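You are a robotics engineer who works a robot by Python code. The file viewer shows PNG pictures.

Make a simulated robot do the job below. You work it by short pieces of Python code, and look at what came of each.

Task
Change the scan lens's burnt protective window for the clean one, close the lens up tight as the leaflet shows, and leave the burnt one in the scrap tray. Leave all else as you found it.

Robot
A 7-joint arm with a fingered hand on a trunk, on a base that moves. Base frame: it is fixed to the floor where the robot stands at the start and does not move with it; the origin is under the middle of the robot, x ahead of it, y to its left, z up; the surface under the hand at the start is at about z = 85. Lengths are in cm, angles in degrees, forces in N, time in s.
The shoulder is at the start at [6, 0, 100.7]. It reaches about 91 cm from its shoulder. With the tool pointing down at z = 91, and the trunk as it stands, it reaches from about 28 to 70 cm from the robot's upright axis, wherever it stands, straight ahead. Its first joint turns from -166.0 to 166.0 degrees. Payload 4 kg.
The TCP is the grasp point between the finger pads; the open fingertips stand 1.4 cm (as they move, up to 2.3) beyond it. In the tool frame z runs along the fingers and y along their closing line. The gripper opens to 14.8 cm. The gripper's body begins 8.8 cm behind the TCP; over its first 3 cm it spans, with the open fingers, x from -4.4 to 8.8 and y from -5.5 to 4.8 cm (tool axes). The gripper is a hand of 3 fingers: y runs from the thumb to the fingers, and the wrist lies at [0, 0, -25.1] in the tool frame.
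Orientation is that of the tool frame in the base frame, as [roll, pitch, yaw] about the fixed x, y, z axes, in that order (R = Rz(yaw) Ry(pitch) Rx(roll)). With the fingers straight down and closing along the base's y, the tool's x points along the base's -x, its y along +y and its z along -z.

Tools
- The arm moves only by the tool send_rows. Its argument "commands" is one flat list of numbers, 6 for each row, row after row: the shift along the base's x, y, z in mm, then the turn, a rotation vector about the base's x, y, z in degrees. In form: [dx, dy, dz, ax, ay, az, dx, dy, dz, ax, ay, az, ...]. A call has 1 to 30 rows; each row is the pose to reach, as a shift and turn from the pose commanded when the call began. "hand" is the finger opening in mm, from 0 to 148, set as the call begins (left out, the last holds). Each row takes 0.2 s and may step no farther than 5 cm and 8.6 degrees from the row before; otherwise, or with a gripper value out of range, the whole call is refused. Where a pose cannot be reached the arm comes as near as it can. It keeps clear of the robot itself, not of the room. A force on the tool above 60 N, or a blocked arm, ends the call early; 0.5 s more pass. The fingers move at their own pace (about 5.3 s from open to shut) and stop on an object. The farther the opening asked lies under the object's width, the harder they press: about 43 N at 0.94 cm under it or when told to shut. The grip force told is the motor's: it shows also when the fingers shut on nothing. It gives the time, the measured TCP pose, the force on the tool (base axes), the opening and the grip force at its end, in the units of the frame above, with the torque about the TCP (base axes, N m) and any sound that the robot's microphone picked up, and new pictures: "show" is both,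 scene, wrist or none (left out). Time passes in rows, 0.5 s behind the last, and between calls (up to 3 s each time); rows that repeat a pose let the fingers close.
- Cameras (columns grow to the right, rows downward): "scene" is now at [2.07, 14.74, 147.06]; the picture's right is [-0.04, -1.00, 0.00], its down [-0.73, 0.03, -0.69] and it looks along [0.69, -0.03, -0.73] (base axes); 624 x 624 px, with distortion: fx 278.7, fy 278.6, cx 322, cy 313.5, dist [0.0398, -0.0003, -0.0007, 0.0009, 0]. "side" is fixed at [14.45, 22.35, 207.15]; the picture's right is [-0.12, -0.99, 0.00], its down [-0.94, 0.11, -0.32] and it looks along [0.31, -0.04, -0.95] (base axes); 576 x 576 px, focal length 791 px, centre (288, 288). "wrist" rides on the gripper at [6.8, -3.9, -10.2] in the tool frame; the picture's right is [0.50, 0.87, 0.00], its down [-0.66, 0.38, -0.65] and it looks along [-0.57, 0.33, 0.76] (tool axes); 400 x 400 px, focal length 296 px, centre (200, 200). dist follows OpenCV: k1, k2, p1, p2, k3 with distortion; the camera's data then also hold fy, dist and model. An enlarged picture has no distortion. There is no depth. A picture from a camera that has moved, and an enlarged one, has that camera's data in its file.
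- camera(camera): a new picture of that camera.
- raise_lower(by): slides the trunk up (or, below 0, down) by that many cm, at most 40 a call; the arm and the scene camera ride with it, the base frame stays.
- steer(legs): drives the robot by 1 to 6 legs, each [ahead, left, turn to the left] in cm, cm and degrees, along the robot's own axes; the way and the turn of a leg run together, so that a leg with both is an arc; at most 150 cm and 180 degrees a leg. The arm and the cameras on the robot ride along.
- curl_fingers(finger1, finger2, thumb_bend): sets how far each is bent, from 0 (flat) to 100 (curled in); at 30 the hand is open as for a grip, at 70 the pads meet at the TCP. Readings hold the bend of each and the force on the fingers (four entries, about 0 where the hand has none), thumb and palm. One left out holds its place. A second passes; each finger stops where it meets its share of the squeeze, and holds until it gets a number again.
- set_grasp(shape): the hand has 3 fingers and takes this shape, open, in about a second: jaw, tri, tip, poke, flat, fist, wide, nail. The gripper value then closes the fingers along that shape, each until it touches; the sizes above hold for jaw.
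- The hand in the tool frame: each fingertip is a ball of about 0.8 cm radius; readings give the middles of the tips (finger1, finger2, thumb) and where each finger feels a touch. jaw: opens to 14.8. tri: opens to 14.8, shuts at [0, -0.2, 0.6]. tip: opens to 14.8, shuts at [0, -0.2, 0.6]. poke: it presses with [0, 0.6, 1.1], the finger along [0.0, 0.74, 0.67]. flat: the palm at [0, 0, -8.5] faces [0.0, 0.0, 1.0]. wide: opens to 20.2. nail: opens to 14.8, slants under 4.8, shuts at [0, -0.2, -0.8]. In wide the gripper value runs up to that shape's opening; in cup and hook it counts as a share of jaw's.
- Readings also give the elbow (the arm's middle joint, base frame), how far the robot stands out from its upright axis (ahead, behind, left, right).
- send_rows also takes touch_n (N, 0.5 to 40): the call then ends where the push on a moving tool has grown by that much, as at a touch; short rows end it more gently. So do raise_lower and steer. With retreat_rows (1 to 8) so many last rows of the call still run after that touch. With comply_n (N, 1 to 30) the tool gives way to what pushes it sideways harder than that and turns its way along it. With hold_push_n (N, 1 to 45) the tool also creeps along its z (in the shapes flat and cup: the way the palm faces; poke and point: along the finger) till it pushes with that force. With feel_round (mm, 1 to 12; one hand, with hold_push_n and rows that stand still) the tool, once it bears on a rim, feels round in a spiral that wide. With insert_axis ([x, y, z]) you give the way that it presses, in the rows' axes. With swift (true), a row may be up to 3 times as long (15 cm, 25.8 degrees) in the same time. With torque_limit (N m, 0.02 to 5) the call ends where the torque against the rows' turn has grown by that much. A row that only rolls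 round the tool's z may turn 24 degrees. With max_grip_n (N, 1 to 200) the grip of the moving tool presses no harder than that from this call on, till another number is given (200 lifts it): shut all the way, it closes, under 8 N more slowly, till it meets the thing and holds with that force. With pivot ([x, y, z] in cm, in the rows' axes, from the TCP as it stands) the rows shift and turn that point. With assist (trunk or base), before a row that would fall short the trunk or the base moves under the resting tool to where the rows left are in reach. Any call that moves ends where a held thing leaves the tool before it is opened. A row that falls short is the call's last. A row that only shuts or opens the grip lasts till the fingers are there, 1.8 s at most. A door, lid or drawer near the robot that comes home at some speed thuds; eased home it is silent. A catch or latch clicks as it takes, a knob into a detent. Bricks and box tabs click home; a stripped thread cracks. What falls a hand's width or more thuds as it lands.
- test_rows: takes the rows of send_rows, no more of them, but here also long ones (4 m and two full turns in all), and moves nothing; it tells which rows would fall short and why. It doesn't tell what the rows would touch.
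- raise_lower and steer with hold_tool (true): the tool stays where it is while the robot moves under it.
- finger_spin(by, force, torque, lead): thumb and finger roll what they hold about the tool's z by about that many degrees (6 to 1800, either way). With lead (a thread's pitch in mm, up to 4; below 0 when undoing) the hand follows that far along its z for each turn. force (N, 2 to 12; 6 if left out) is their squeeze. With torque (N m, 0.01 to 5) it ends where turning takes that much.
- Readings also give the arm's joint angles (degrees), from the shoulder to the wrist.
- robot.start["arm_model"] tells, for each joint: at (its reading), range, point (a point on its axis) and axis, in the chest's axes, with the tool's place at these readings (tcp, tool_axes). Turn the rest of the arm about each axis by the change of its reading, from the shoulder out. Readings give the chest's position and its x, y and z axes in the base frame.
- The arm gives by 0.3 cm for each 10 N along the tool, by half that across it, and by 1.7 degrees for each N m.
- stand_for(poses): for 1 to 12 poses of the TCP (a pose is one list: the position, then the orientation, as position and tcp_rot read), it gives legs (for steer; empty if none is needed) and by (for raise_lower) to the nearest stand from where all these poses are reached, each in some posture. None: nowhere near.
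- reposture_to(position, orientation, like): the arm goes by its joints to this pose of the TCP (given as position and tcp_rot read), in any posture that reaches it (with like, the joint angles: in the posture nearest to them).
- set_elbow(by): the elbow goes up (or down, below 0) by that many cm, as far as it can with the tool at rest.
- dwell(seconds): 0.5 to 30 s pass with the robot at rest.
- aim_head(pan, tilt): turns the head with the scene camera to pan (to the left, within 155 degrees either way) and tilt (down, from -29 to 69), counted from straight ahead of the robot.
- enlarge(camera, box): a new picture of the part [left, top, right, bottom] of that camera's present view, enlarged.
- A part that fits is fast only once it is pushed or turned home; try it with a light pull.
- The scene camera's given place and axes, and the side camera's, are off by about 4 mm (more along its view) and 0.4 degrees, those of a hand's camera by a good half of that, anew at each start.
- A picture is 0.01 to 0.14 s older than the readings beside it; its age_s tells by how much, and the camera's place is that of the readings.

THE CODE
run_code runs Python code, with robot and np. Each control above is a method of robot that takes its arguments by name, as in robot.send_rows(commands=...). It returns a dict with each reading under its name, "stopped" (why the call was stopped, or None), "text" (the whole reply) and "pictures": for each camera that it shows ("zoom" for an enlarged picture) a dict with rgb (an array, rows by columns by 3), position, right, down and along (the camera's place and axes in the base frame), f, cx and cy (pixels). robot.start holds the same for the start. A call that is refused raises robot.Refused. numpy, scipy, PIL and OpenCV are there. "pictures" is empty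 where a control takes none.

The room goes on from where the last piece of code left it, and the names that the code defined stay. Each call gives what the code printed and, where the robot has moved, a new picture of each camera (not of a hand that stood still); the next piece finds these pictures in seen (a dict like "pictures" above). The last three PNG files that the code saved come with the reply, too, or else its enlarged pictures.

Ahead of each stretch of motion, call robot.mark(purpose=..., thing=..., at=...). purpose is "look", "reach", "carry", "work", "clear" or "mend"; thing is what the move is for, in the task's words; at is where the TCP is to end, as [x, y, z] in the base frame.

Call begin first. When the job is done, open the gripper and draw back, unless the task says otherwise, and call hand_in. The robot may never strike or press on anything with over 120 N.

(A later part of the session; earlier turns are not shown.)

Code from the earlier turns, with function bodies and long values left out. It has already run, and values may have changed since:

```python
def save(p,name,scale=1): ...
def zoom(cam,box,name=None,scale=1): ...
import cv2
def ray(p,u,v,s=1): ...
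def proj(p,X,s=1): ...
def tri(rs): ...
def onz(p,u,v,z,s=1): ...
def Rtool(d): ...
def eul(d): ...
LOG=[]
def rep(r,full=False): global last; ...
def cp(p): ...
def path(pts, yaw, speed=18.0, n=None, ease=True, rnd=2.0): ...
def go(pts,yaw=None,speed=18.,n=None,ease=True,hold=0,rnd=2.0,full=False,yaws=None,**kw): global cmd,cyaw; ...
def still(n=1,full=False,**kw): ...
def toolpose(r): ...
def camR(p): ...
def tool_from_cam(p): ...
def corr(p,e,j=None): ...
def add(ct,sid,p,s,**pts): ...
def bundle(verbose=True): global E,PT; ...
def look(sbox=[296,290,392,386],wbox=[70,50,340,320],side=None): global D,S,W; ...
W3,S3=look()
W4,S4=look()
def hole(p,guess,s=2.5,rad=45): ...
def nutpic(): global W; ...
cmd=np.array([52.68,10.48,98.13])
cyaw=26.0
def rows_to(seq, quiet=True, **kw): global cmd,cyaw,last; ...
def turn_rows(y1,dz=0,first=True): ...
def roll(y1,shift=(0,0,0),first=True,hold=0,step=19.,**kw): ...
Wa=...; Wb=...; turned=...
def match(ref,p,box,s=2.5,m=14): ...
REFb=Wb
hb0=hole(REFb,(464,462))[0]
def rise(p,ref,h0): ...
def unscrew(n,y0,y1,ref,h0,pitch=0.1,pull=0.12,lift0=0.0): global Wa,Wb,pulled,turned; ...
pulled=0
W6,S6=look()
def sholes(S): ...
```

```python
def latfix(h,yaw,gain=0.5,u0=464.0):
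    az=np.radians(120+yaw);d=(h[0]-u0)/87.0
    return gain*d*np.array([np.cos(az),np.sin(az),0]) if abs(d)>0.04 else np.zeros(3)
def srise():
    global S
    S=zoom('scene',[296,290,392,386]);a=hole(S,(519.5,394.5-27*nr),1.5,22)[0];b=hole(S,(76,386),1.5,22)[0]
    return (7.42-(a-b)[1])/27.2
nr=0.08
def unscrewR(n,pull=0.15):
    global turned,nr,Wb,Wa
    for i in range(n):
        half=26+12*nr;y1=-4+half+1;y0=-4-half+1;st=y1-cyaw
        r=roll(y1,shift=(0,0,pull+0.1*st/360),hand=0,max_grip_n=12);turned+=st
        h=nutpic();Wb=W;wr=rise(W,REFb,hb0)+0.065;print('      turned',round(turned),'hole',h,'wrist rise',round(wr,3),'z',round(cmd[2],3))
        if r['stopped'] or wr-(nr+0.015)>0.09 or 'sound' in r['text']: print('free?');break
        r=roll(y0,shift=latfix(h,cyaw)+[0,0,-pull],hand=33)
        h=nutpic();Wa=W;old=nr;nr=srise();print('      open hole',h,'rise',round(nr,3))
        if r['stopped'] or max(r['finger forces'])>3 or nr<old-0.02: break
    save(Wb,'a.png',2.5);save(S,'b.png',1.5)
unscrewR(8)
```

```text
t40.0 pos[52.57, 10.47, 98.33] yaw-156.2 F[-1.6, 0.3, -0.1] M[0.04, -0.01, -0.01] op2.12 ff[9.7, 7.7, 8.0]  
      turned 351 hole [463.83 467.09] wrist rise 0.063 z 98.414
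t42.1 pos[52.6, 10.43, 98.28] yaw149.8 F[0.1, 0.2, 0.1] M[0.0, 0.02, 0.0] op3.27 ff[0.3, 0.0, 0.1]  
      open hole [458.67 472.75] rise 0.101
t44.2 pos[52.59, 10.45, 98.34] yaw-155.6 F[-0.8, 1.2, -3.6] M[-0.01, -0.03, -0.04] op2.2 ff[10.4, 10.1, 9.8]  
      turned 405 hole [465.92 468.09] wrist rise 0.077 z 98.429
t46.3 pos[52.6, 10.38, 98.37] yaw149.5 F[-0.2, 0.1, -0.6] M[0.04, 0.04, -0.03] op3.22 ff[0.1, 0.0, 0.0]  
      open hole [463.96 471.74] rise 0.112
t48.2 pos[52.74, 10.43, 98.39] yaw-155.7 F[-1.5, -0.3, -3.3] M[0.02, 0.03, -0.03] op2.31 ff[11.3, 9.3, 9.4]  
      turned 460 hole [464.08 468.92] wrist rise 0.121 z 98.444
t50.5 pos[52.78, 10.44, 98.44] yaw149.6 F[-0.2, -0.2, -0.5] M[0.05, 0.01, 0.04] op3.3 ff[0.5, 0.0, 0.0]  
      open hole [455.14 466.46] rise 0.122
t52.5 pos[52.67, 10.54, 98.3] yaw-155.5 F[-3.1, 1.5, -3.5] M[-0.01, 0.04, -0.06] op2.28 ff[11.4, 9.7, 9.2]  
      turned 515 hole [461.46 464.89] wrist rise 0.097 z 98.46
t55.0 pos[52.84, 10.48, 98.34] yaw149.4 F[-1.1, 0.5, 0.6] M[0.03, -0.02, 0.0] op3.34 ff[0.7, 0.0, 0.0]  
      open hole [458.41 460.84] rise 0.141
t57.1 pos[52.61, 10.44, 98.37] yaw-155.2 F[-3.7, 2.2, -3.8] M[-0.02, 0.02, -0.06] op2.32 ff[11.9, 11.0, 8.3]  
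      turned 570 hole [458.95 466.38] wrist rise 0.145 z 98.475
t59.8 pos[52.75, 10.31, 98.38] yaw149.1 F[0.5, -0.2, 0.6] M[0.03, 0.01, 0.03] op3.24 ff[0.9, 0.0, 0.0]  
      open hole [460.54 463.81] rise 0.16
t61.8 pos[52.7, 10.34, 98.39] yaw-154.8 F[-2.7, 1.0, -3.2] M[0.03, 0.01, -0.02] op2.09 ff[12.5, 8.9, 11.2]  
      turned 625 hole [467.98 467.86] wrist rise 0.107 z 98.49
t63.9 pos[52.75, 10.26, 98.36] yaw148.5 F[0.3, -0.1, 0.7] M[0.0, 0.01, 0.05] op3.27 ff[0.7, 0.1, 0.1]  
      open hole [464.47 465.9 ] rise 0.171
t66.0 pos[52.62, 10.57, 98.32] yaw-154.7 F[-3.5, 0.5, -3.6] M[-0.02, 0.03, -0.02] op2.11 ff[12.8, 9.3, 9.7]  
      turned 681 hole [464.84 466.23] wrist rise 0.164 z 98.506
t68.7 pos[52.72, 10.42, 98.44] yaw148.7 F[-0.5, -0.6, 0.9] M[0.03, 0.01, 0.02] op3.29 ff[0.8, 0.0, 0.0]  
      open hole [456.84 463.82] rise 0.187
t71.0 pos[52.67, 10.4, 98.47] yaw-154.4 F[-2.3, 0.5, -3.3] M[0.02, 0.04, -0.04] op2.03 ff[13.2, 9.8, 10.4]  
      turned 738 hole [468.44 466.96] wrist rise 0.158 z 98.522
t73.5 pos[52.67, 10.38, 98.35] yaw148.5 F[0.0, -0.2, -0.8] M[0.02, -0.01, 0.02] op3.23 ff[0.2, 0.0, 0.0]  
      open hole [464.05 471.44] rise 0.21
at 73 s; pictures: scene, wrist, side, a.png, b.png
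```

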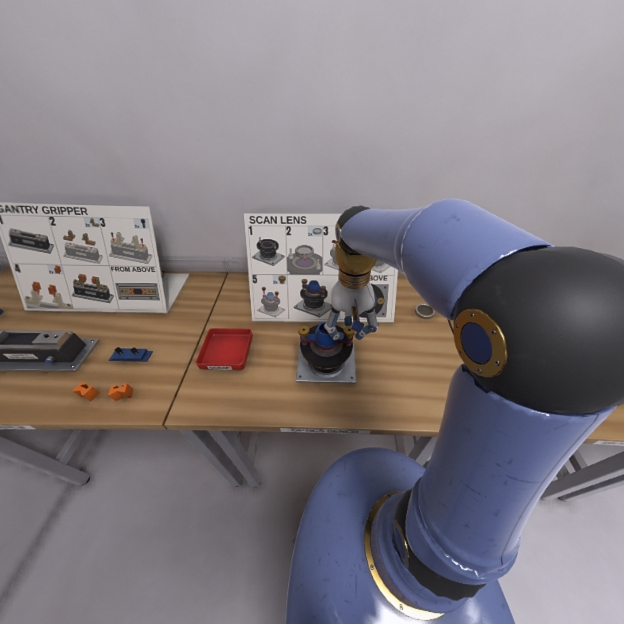

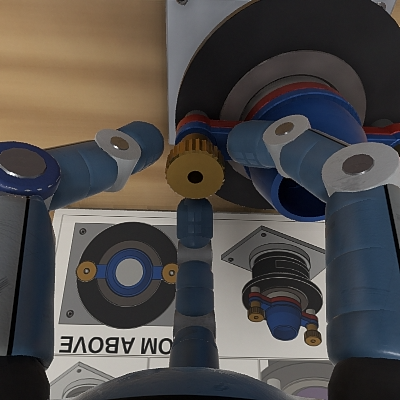

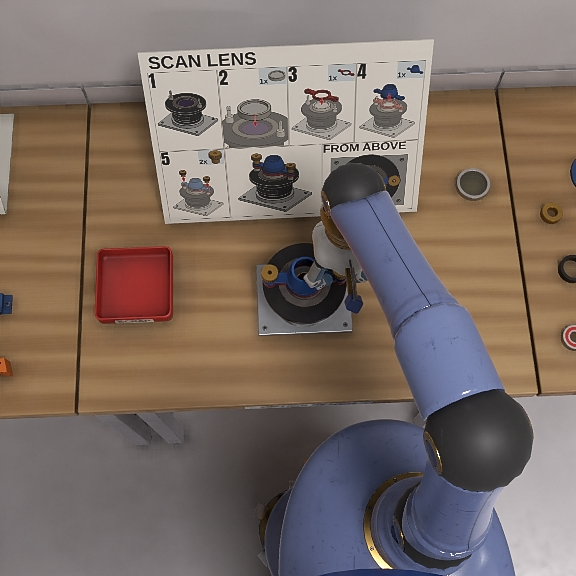

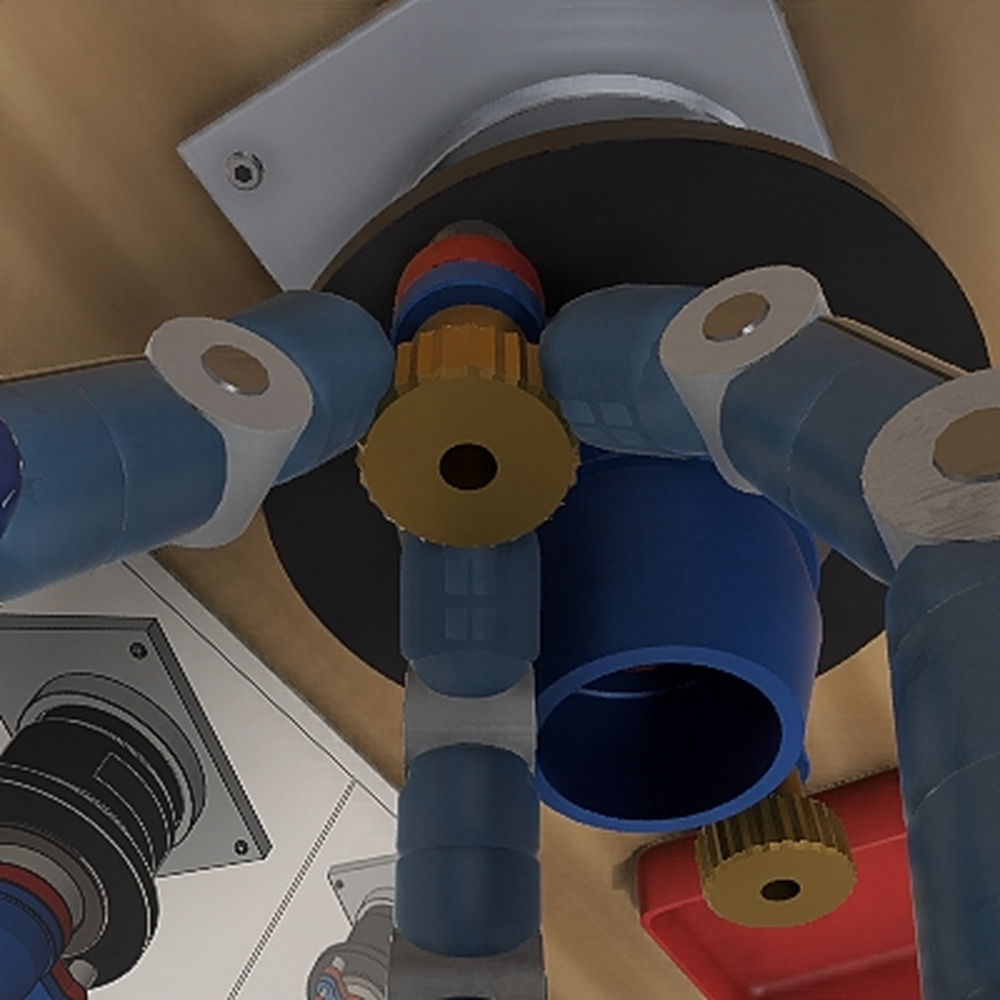

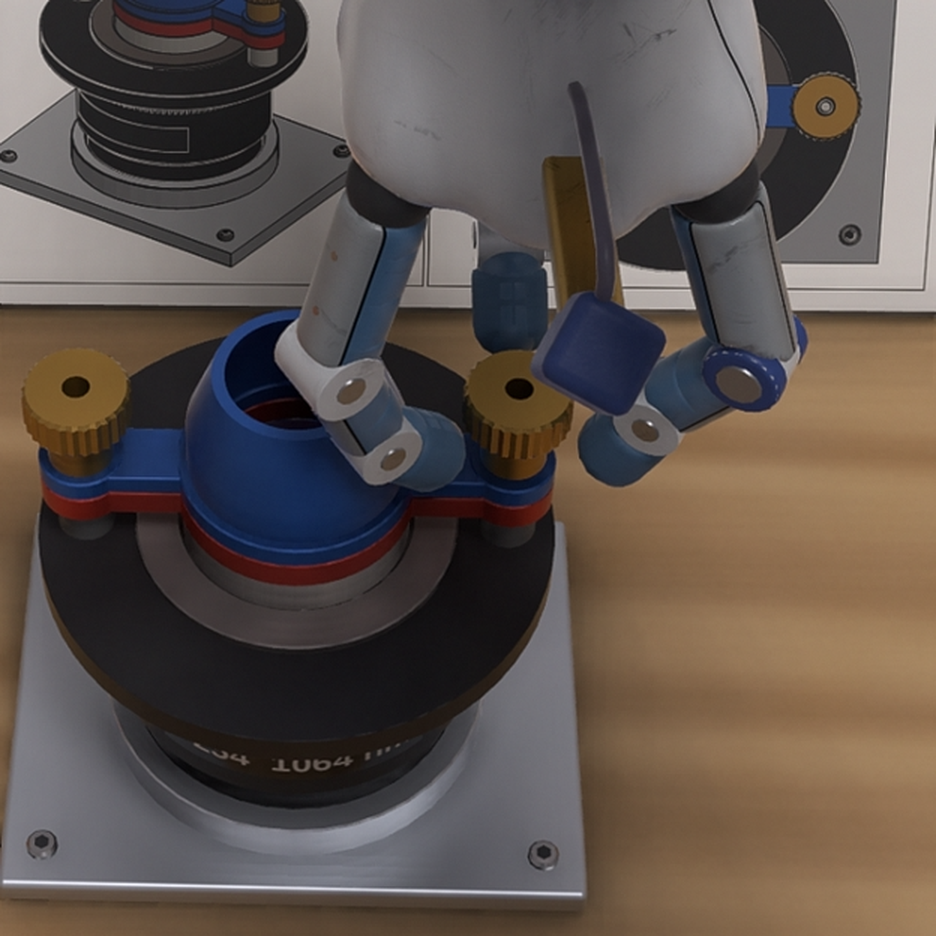

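```python
def unscrewR(n,pull=0.15):
    global turned,nr,Wb,Wa
    for i in range(n):
        half=25+10*nr;y1=-2.5+half;y0=-2.5-half;st=y1-cyaw
        r=roll(y1,shift=(0,0,pull+0.1*st/360),hand=0,max_grip_n=12);turned+=st
        h=nutpic();Wb=W;wr=rise(W,REFb,hb0)+0.09;print('      turned',round(turned),'hole',h,'wrist rise',round(wr,3),'z',round(cmd[2],3))
        if r['stopped'] or r['contact_force'][2]>-1.3 or 'sound' in r['text']: print('free?');break
        r=roll(y0,shift=latfix(h,cyaw)+[0,0,-pull],hand=33)
        h=nutpic();Wa=W;old=nr;nr=srise();print('      open hole',h,'rise',round(nr,3))
        if r['stopped'] or max(r['finger forces'])>3 or nr<old-0.02: break
    save(Wb,'a.png',2.5);save(S,'b.png',1.5)
unscrewR(14)
```

```text
t75.6 pos[52.5, 10.46, 98.5] yaw-155.0 F[-2.4, -0.4, -2.4] M[-0.01, 0.0, -0.05] op2.29 ff[11.6, 8.2, 9.1]  
      turned 793 hole [467.66 469.99] wrist rise 0.185 z 98.537
t77.7 pos[52.51, 10.5, 98.54] yaw149.9 F[0.3, 0.6, -0.5] M[0.0, 0.02, 0.01] op3.29 ff[0.0, 0.1, 0.0]  
      open hole [454.18 467.58] rise 0.222
t79.8 pos[52.55, 10.61, 98.49] yaw-154.9 F[-3.1, 3.1, -3.2] M[0.03, 0.04, -0.02] op2.18 ff[12.5, 9.3, 8.9]  
      turned 848 hole [456.58 465.34] wrist rise 0.2 z 98.552
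t82.3 pos[52.73, 10.45, 98.35] yaw149.9 F[-1.1, -0.1, -0.3] M[-0.04, -0.01, 0.0] op3.35 ff[0.4, 0.1, 0.0]  
      open hole [458.47 461.16] rise 0.237
t84.4 pos[52.8, 10.48, 98.49] yaw-154.7 F[-3.4, 3.5, -2.8] M[0.05, 0.01, -0.01] op2.3 ff[11.3, 10.8, 7.8]  
      turned 902 hole [462.84 465.48] wrist rise 0.263 z 98.567
t86.9 pos[52.74, 10.32, 98.54] yaw150.0 F[-0.5, 0.9, 0.1] M[0.0, 0.0, -0.02] op3.37 ff[0.0, 0.0, 0.1]  
      open hole [461.36 459.14] rise 0.246
t89.0 pos[52.58, 10.5, 98.62] yaw-154.7 F[-0.7, -0.4, -3.1] M[0.01, 0.0, -0.05] op2.2 ff[10.7, 9.6, 10.1]  
      turned 957 hole [463.96 464.24] wrist rise 0.243 z 98.583
t91.0 pos[52.63, 10.49, 98.59] yaw149.9 F[0.4, 0.7, -0.3] M[0.01, -0.01, -0.02] op3.2 ff[0.0, 0.0, 0.0]  
      open hole [455.85 465.29] rise 0.261
t92.9 pos[52.57, 10.5, 98.64] yaw-154.6 F[-2.7, -0.1, -4.5] M[0.02, 0.02, -0.03] op2.07 ff[12.2, 9.4, 10.1]  
      turned 1012 hole [462.8  464.92] wrist rise 0.254 z 98.598
t95.4 pos[52.68, 10.42, 98.63] yaw149.6 F[0.6, 0.8, 0.4] M[0.04, 0.0, 0.0] op3.13 ff[0.0, 0.0, 0.1]  
      open hole [457.98 463.74] rise 0.289
t97.2 pos[52.66, 10.44, 98.67] yaw-154.5 F[-2.2, 0.5, -2.8] M[0.02, 0.02, -0.05] op2.0 ff[12.9, 8.9, 10.6]  
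      turned 1068 hole [467.84 462.49] wrist rise 0.275 z 98.613
t99.5 pos[52.69, 10.41, 98.67] yaw149.5 F[-0.3, -0.6, 0.0] M[0.04, -0.03, -0.03] op3.33 ff[0.0, 0.1, 0.0]  
      open hole [458.38 460.66] rise 0.291
t101.5 pos[52.53, 10.4, 98.59] yaw-154.4 F[-2.2, 1.5, -1.0] M[0.03, 0.05, 0.0] op2.2 ff[12.2, 10.7, 9.2]  
      turned 1123 hole [466.17 468.85] wrist rise 0.263 z 98.629
free?
at 102 s; pictures: scene, wrist, side, a.png, b.png
```

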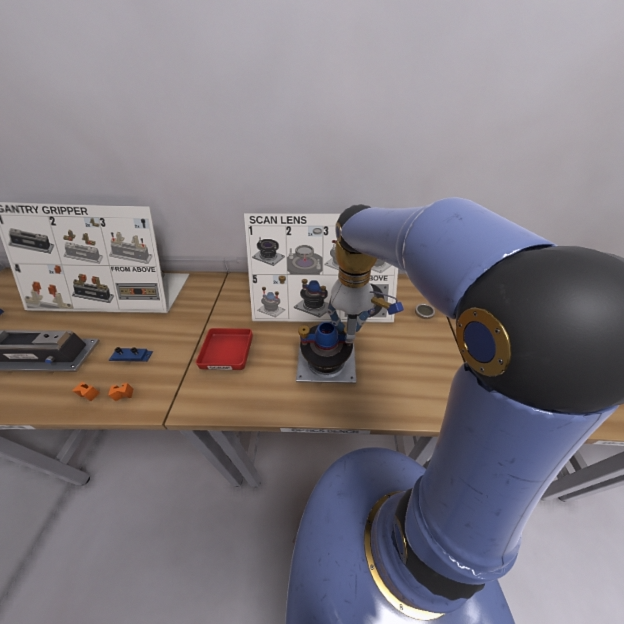

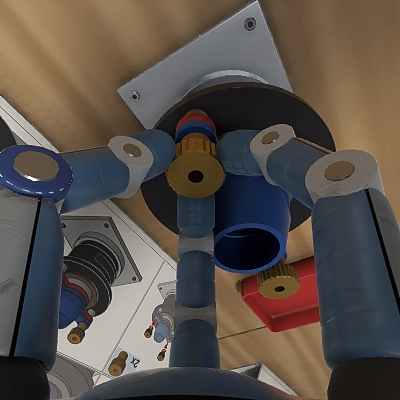

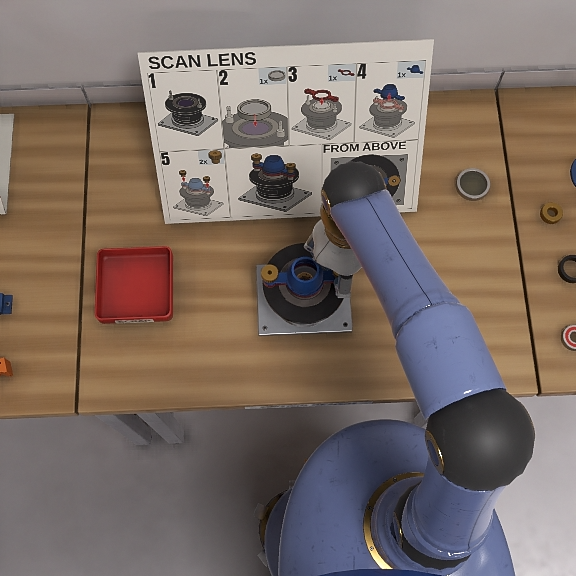

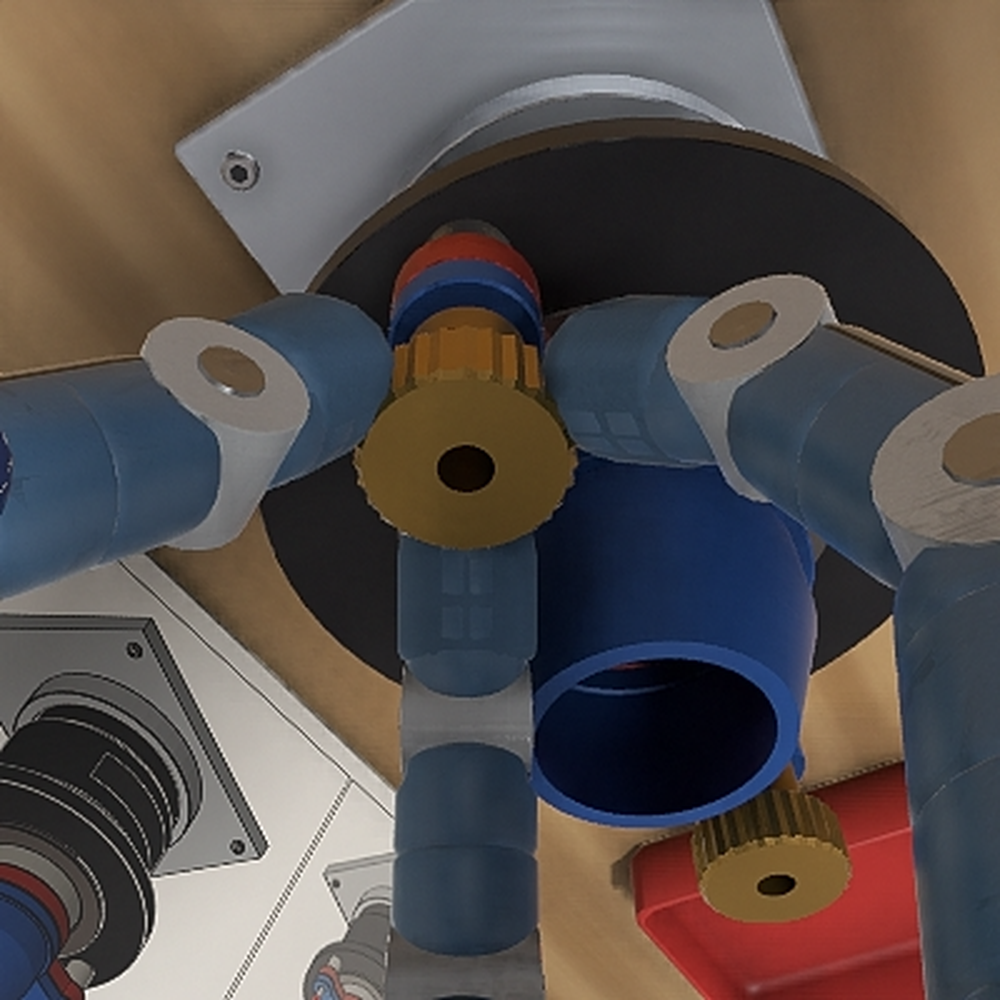

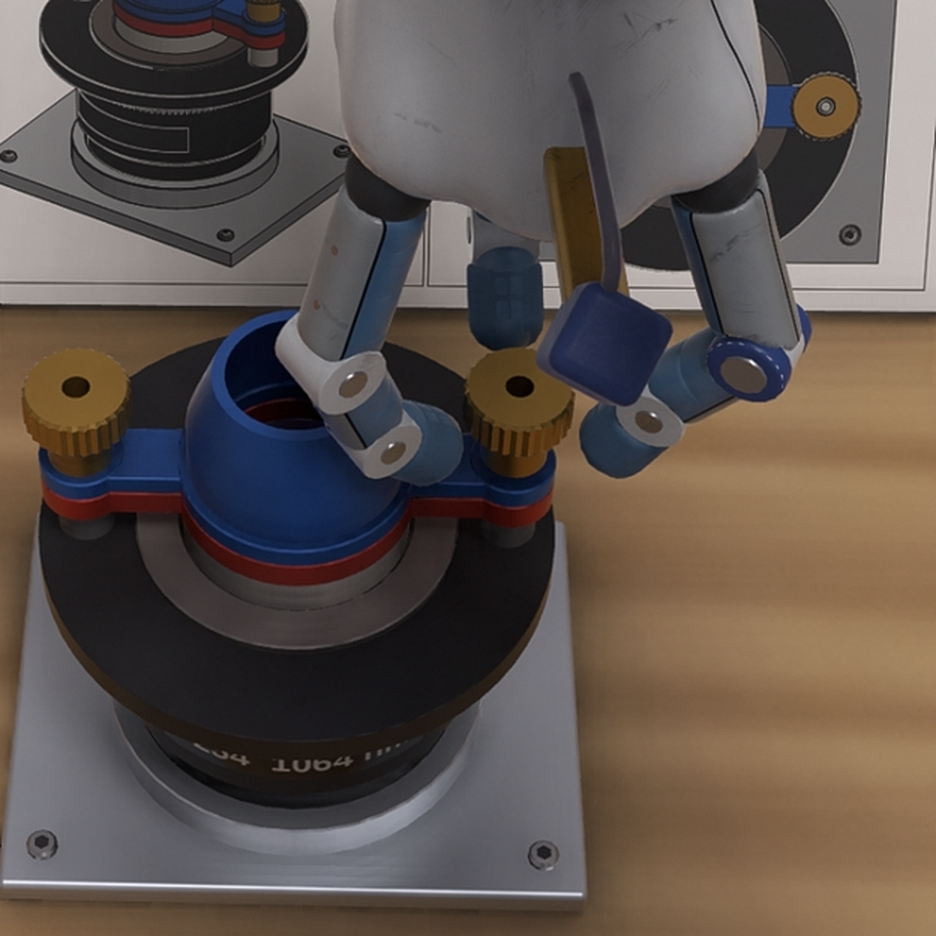

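```python
def unscrewR(n,pull=0.17,lastpull=0.17):
    global turned,nr,Wb,Wa
    h=nutpic()
    for i in range(n):
        half=25+10*nr;y1=-2.5+half;y0=-2.5-half
        r=roll(y0,shift=latfix(h,cyaw)+[0,0,-(lastpull if i==0 else pull)],hand=33)
        h=nutpic();Wa=W;old=nr;nr=srise();print('      open hole',h,'rise',round(nr,3))
        if r['stopped'] or max(r['finger forces'])>3 or nr<old-0.03: break
        st=y1-cyaw
        r=roll(y1,shift=latfix(h,cyaw,0.25)+[0,0,pull+0.1*st/360],hand=0,max_grip_n=12);turned+=st
        h=nutpic();Wb=W;wr=rise(W,REFb,hb0)+0.11;print('      turned',round(turned),'hole',h,'wrist rise',round(wr,3),'z',round(cmd[2],3))
        if r['stopped'] or (r['contact_force'][2]>-1.5 and wr>nr+0.05) or 'sound' in r['text']: print('free?');break
    save(Wb,'a.png',2.5);save(S,'b.png',1.5)
unscrewR(16,lastpull=0.15)
```

```text
t103.7 pos[52.74, 10.44, 98.58] yaw149.6 F[0.0, 0.7, 0.1] M[0.0, 0.02, 0.01] op3.41 ff[0.0, 0.1, 0.1]  
      open hole [459.79 463.97] rise 0.308
t106.1 pos[52.6, 10.61, 98.66] yaw-154.6 F[-3.4, 1.6, -3.1] M[0.02, 0.03, 0.01] op2.25 ff[11.4, 9.7, 7.5]  
      turned 1179 hole [461.28 463.35] wrist rise 0.326 z 98.664
t108.6 pos[52.55, 10.52, 98.57] yaw149.1 F[0.0, 0.3, 0.1] M[-0.02, -0.02, 0.02] op3.18 ff[0.1, 0.1, 0.0]  
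      open hole [458.43 468.76] rise 0.323
t110.5 pos[52.53, 10.48, 98.58] yaw-154.3 F[-3.1, -0.5, -2.6] M[0.0, 0.02, -0.01] op1.98 ff[12.1, 9.5, 10.8]  
      turned 1235 hole [465.17 472.35] wrist rise 0.279 z 98.68
t112.6 pos[52.72, 10.46, 98.67] yaw148.9 F[1.1, -1.1, -0.2] M[0.02, 0.02, -0.01] op3.17 ff[0.1, 0.1, 0.0]  
      open hole [456.69 459.88] rise 0.337
t114.9 pos[52.62, 10.34, 98.75] yaw-154.5 F[-0.5, -0.1, -2.2] M[-0.01, -0.02, 0.0] op1.99 ff[10.0, 9.4, 11.0]  
      turned 1292 hole [468.06 466.  ] wrist rise 0.303 z 98.696
t117.6 pos[52.63, 10.45, 98.61] yaw149.1 F[-0.5, 0.5, 0.1] M[-0.02, 0.0, 0.01] op3.3 ff[0.0, 0.1, 0.0]  
      open hole [456.95 464.89] rise 0.354
t119.7 pos[52.6, 10.41, 98.72] yaw-154.3 F[-1.3, 3.1, -3.3] M[0.02, 0.01, -0.05] op2.19 ff[11.1, 10.4, 9.2]  
      turned 1349 hole [463.59 466.36] wrist rise 0.309 z 98.711
t121.7 pos[52.67, 10.41, 98.8] yaw148.8 F[-0.2, -0.7, -0.4] M[0.0, 0.02, -0.04] op3.33 ff[0.0, 0.1, 0.0]  
      open hole [461.08 462.37] rise 0.372
t124.5 pos[52.64, 10.42, 98.85] yaw-154.3 F[1.3, 2.1, -2.5] M[0.01, -0.01, -0.04] op2.22 ff[9.7, 11.0, 9.9]  
      turned 1406 hole [468.26 463.62] wrist rise 0.329 z 98.727
t127.2 pos[52.64, 10.39, 98.84] yaw148.7 F[-0.6, 0.0, -0.2] M[0.01, -0.01, 0.0] op3.22 ff[0.1, 0.0, 0.0]  
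      open hole [463.43 462.71] rise 0.395
t129.3 pos[52.62, 10.42, 98.74] yaw-153.8 F[-0.3, 2.7, -3.6] M[0.02, -0.03, -0.05] op2.23 ff[10.2, 10.1, 9.3]  
      turned 1463 hole [464.2 463.3] wrist rise 0.322 z 98.743
t132.6 pos[52.6, 10.43, 98.74] yaw148.6 F[-0.8, 0.7, -0.4] M[0.0, -0.03, 0.02] op3.3 ff[0.1, 0.0, 0.0]  
      open hole [454.53 465.21] rise 0.379
t134.9 pos[52.55, 10.25, 98.89] yaw-153.6 F[-0.2, -0.2, -1.2] M[0.0, 0.0, 0.03] op2.17 ff[10.2, 10.3, 10.8]  
      turned 1521 hole [463.3  473.29] wrist rise 0.479 z 98.759
free?
at 135 s; pictures: scene, wrist, side, a.png, b.png
```

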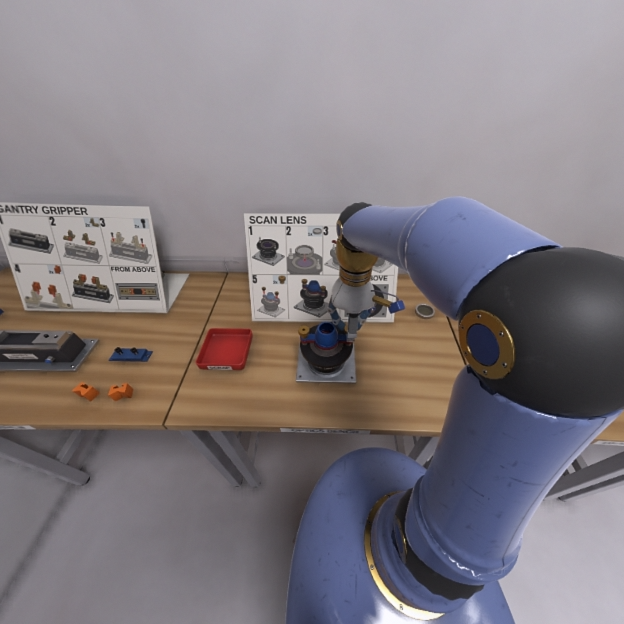

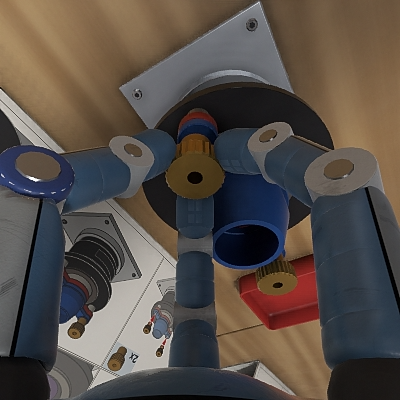

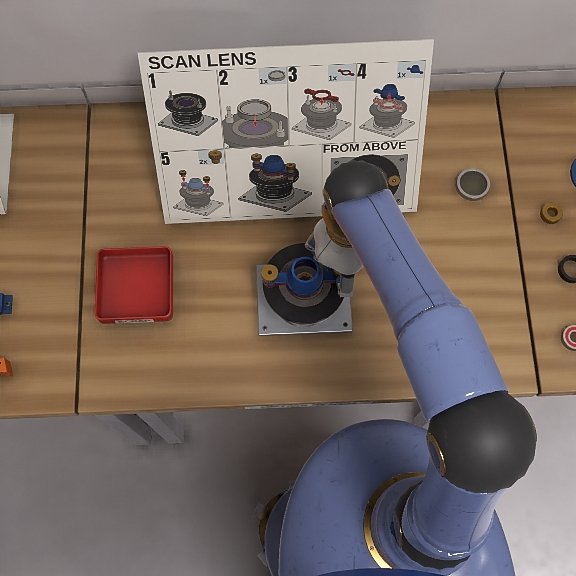

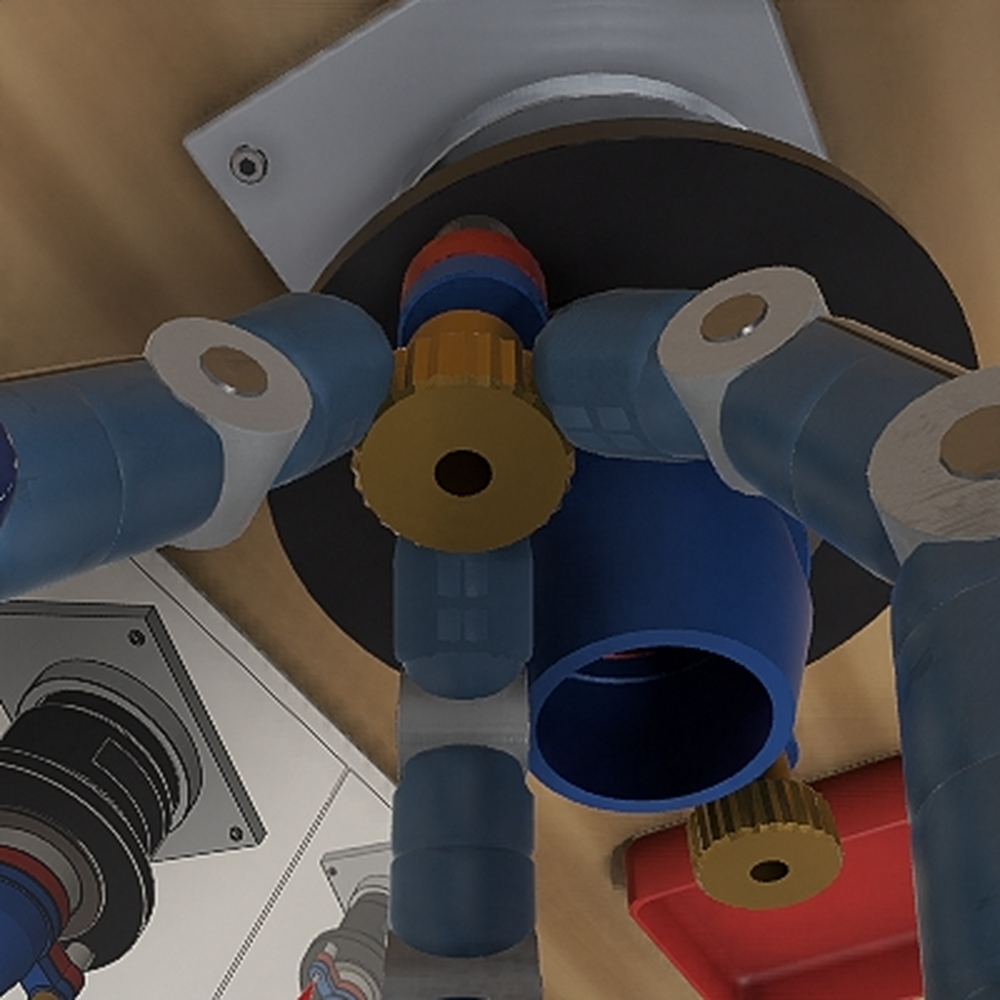

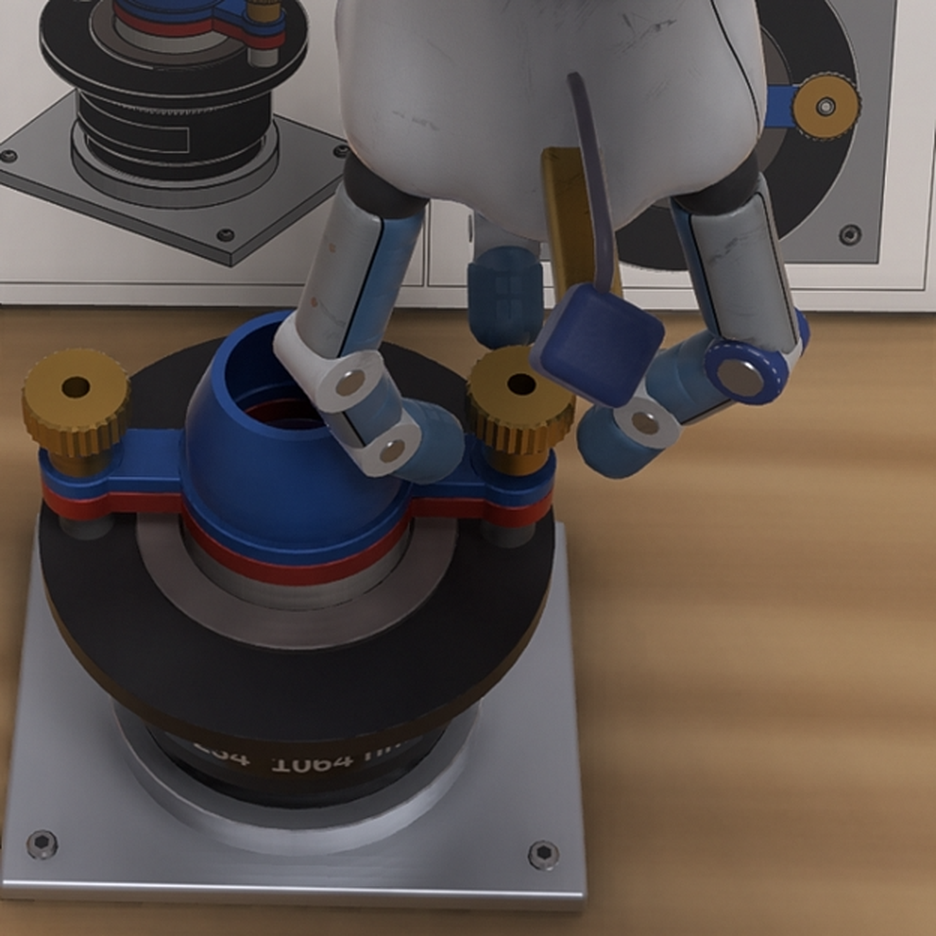

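```python
RfreeW=Wb;Rfree=(cmd.copy(),cyaw);print(Rfree)
print('mean reading over strokes',np.mean([l['position'][:2] for l in LOG[-40:]],0))
robot.mark(purpose='carry',thing='right thumb nut (lay aside on the bench)',at=[45,1,87.6])
r=go(cmd+[0,0,1.6],n=4)
W7,S7=look(side=[253,233,357,337])
```

```text
(array([52.59, 10.31, 98.76]), 26.448997205844528)
mean reading over strokes [52.65 10.44]
t 136.2 stop None pos [52.51, 10.38, 100.5] rot [-180.0, -0.1, -153.9] F [-0.5, 0.8, -0.8] M [0.0, 0.0, 0.0] open 2.2 gf 12.0 
   ff [10.2, 11.0, 0.1, 0.1, 10.8, 0.0] tips [[1.53, 0.83, 0.42], [-1.59, 0.77, 0.51], [-0.03, -1.83, 0.63]]
    {'touch': [[1.02, 0.54, 0.49], [-1.06, 0.47, 0.45], [-0.05, -1.28, 0.66]], "joints allow a turn about the tool's z of": [270.0, -70.0]}
   cmd [ 52.59  10.31 100.36] 26.448997205844528
tool from cam [ 52.5   10.51 100.56] [ 179.99   -0.14 -153.84]
at 136 s; pictures: scene, wrist, side, a.png, b.png, c.png
```

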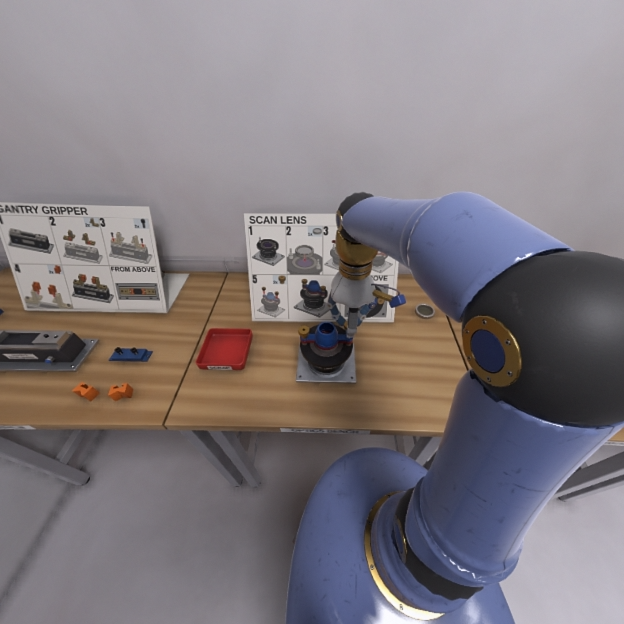

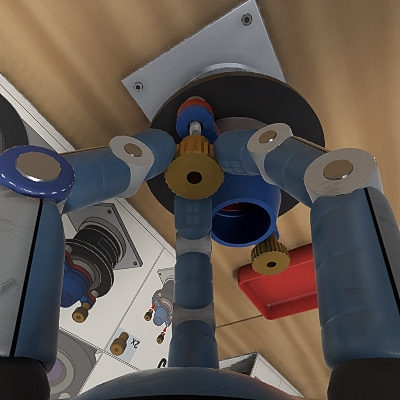

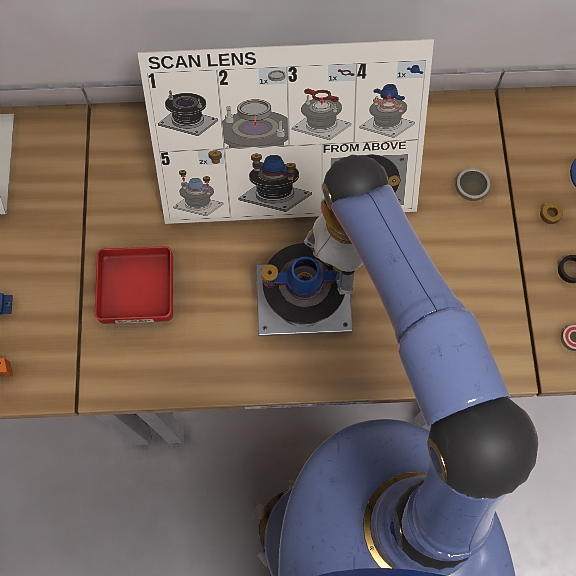

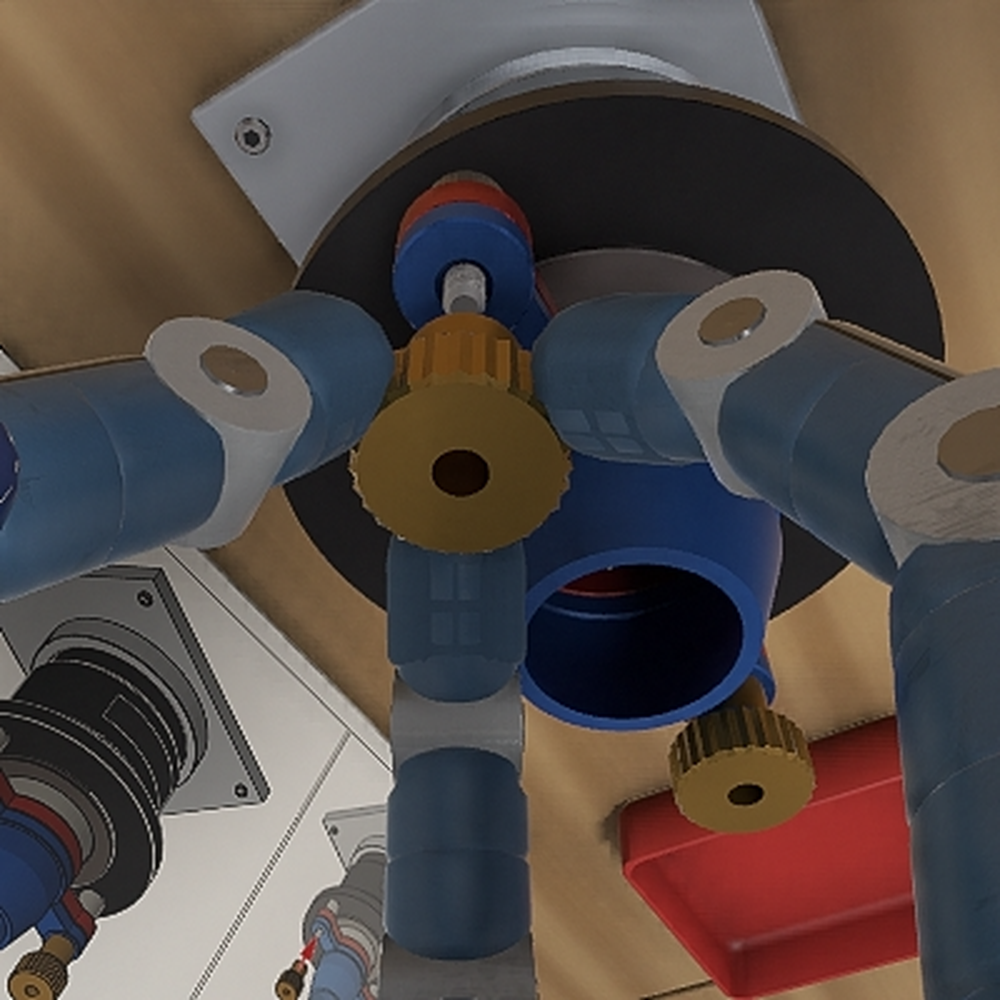

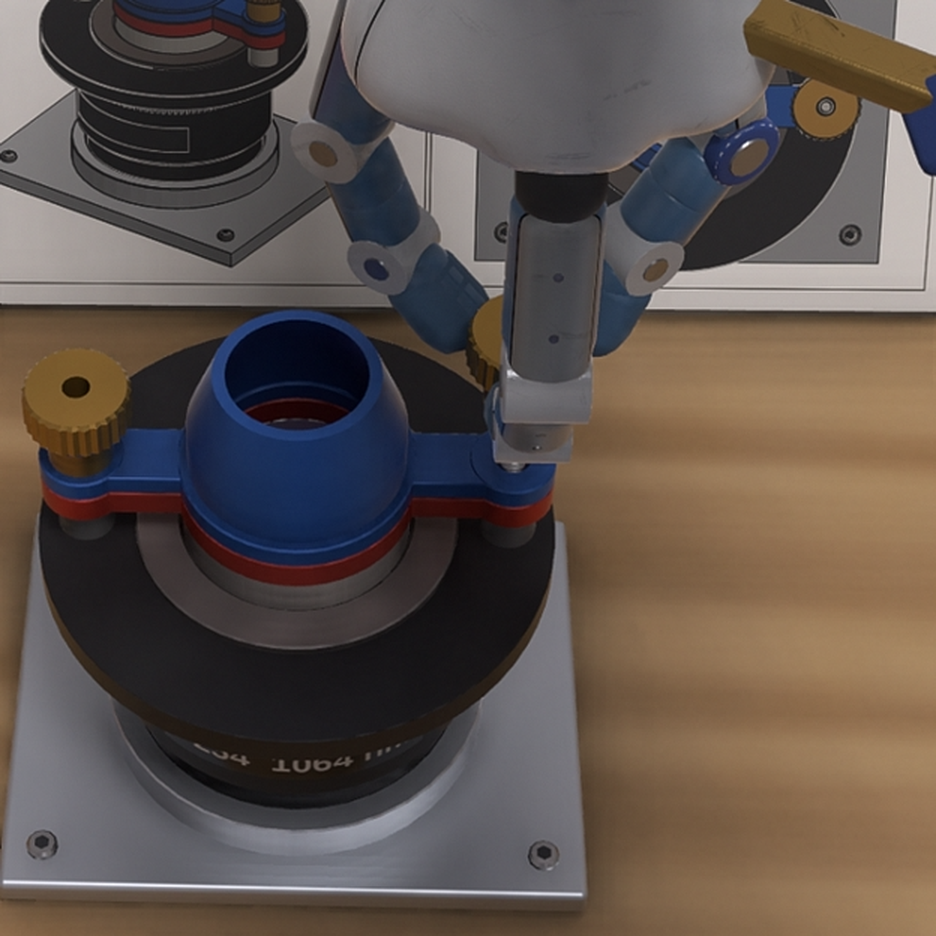

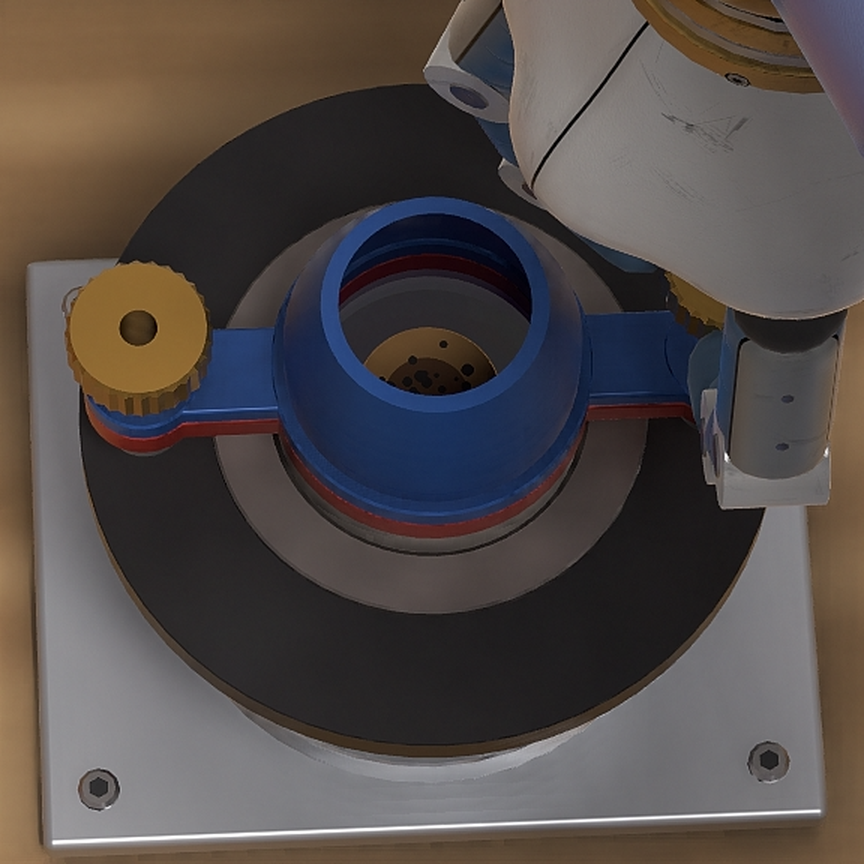

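```python
r=go([[50.5,7.0,101.0],[44,2,96],[44,2,88.2]],yaw=26,speed=20)
W8,S8=look(sbox=[335,340,431,436])
```

```text
t 138.3 stop None pos [44.06, 1.92, 88.35] rot [179.9, -0.1, -153.9] F [-0.4, 0.3, -0.6] M [0.02, -0.01, -0.01] open 2.14 gf 8.4 
   ff [8.6, 7.3, 0.1, 0.1, 8.5, 0.0] tips [[1.64, 0.88, 0.48], [-1.66, 0.77, 0.58], [-0.03, -1.83, 0.63]]
    {'touch': [[1.1, 0.59, 0.42], [-1.15, 0.62, 0.64], [-0.01, -1.32, 0.59]], "joints allow a turn about the tool's z of": [290.0, -50.0]}
   cmd [44.   2.  88.2] 26.0
tool from cam [43.99  2.1  88.33] [ 179.92   -0.1  -153.72]
at 138 s; pictures: scene, wrist, side, a.png, b.png
```

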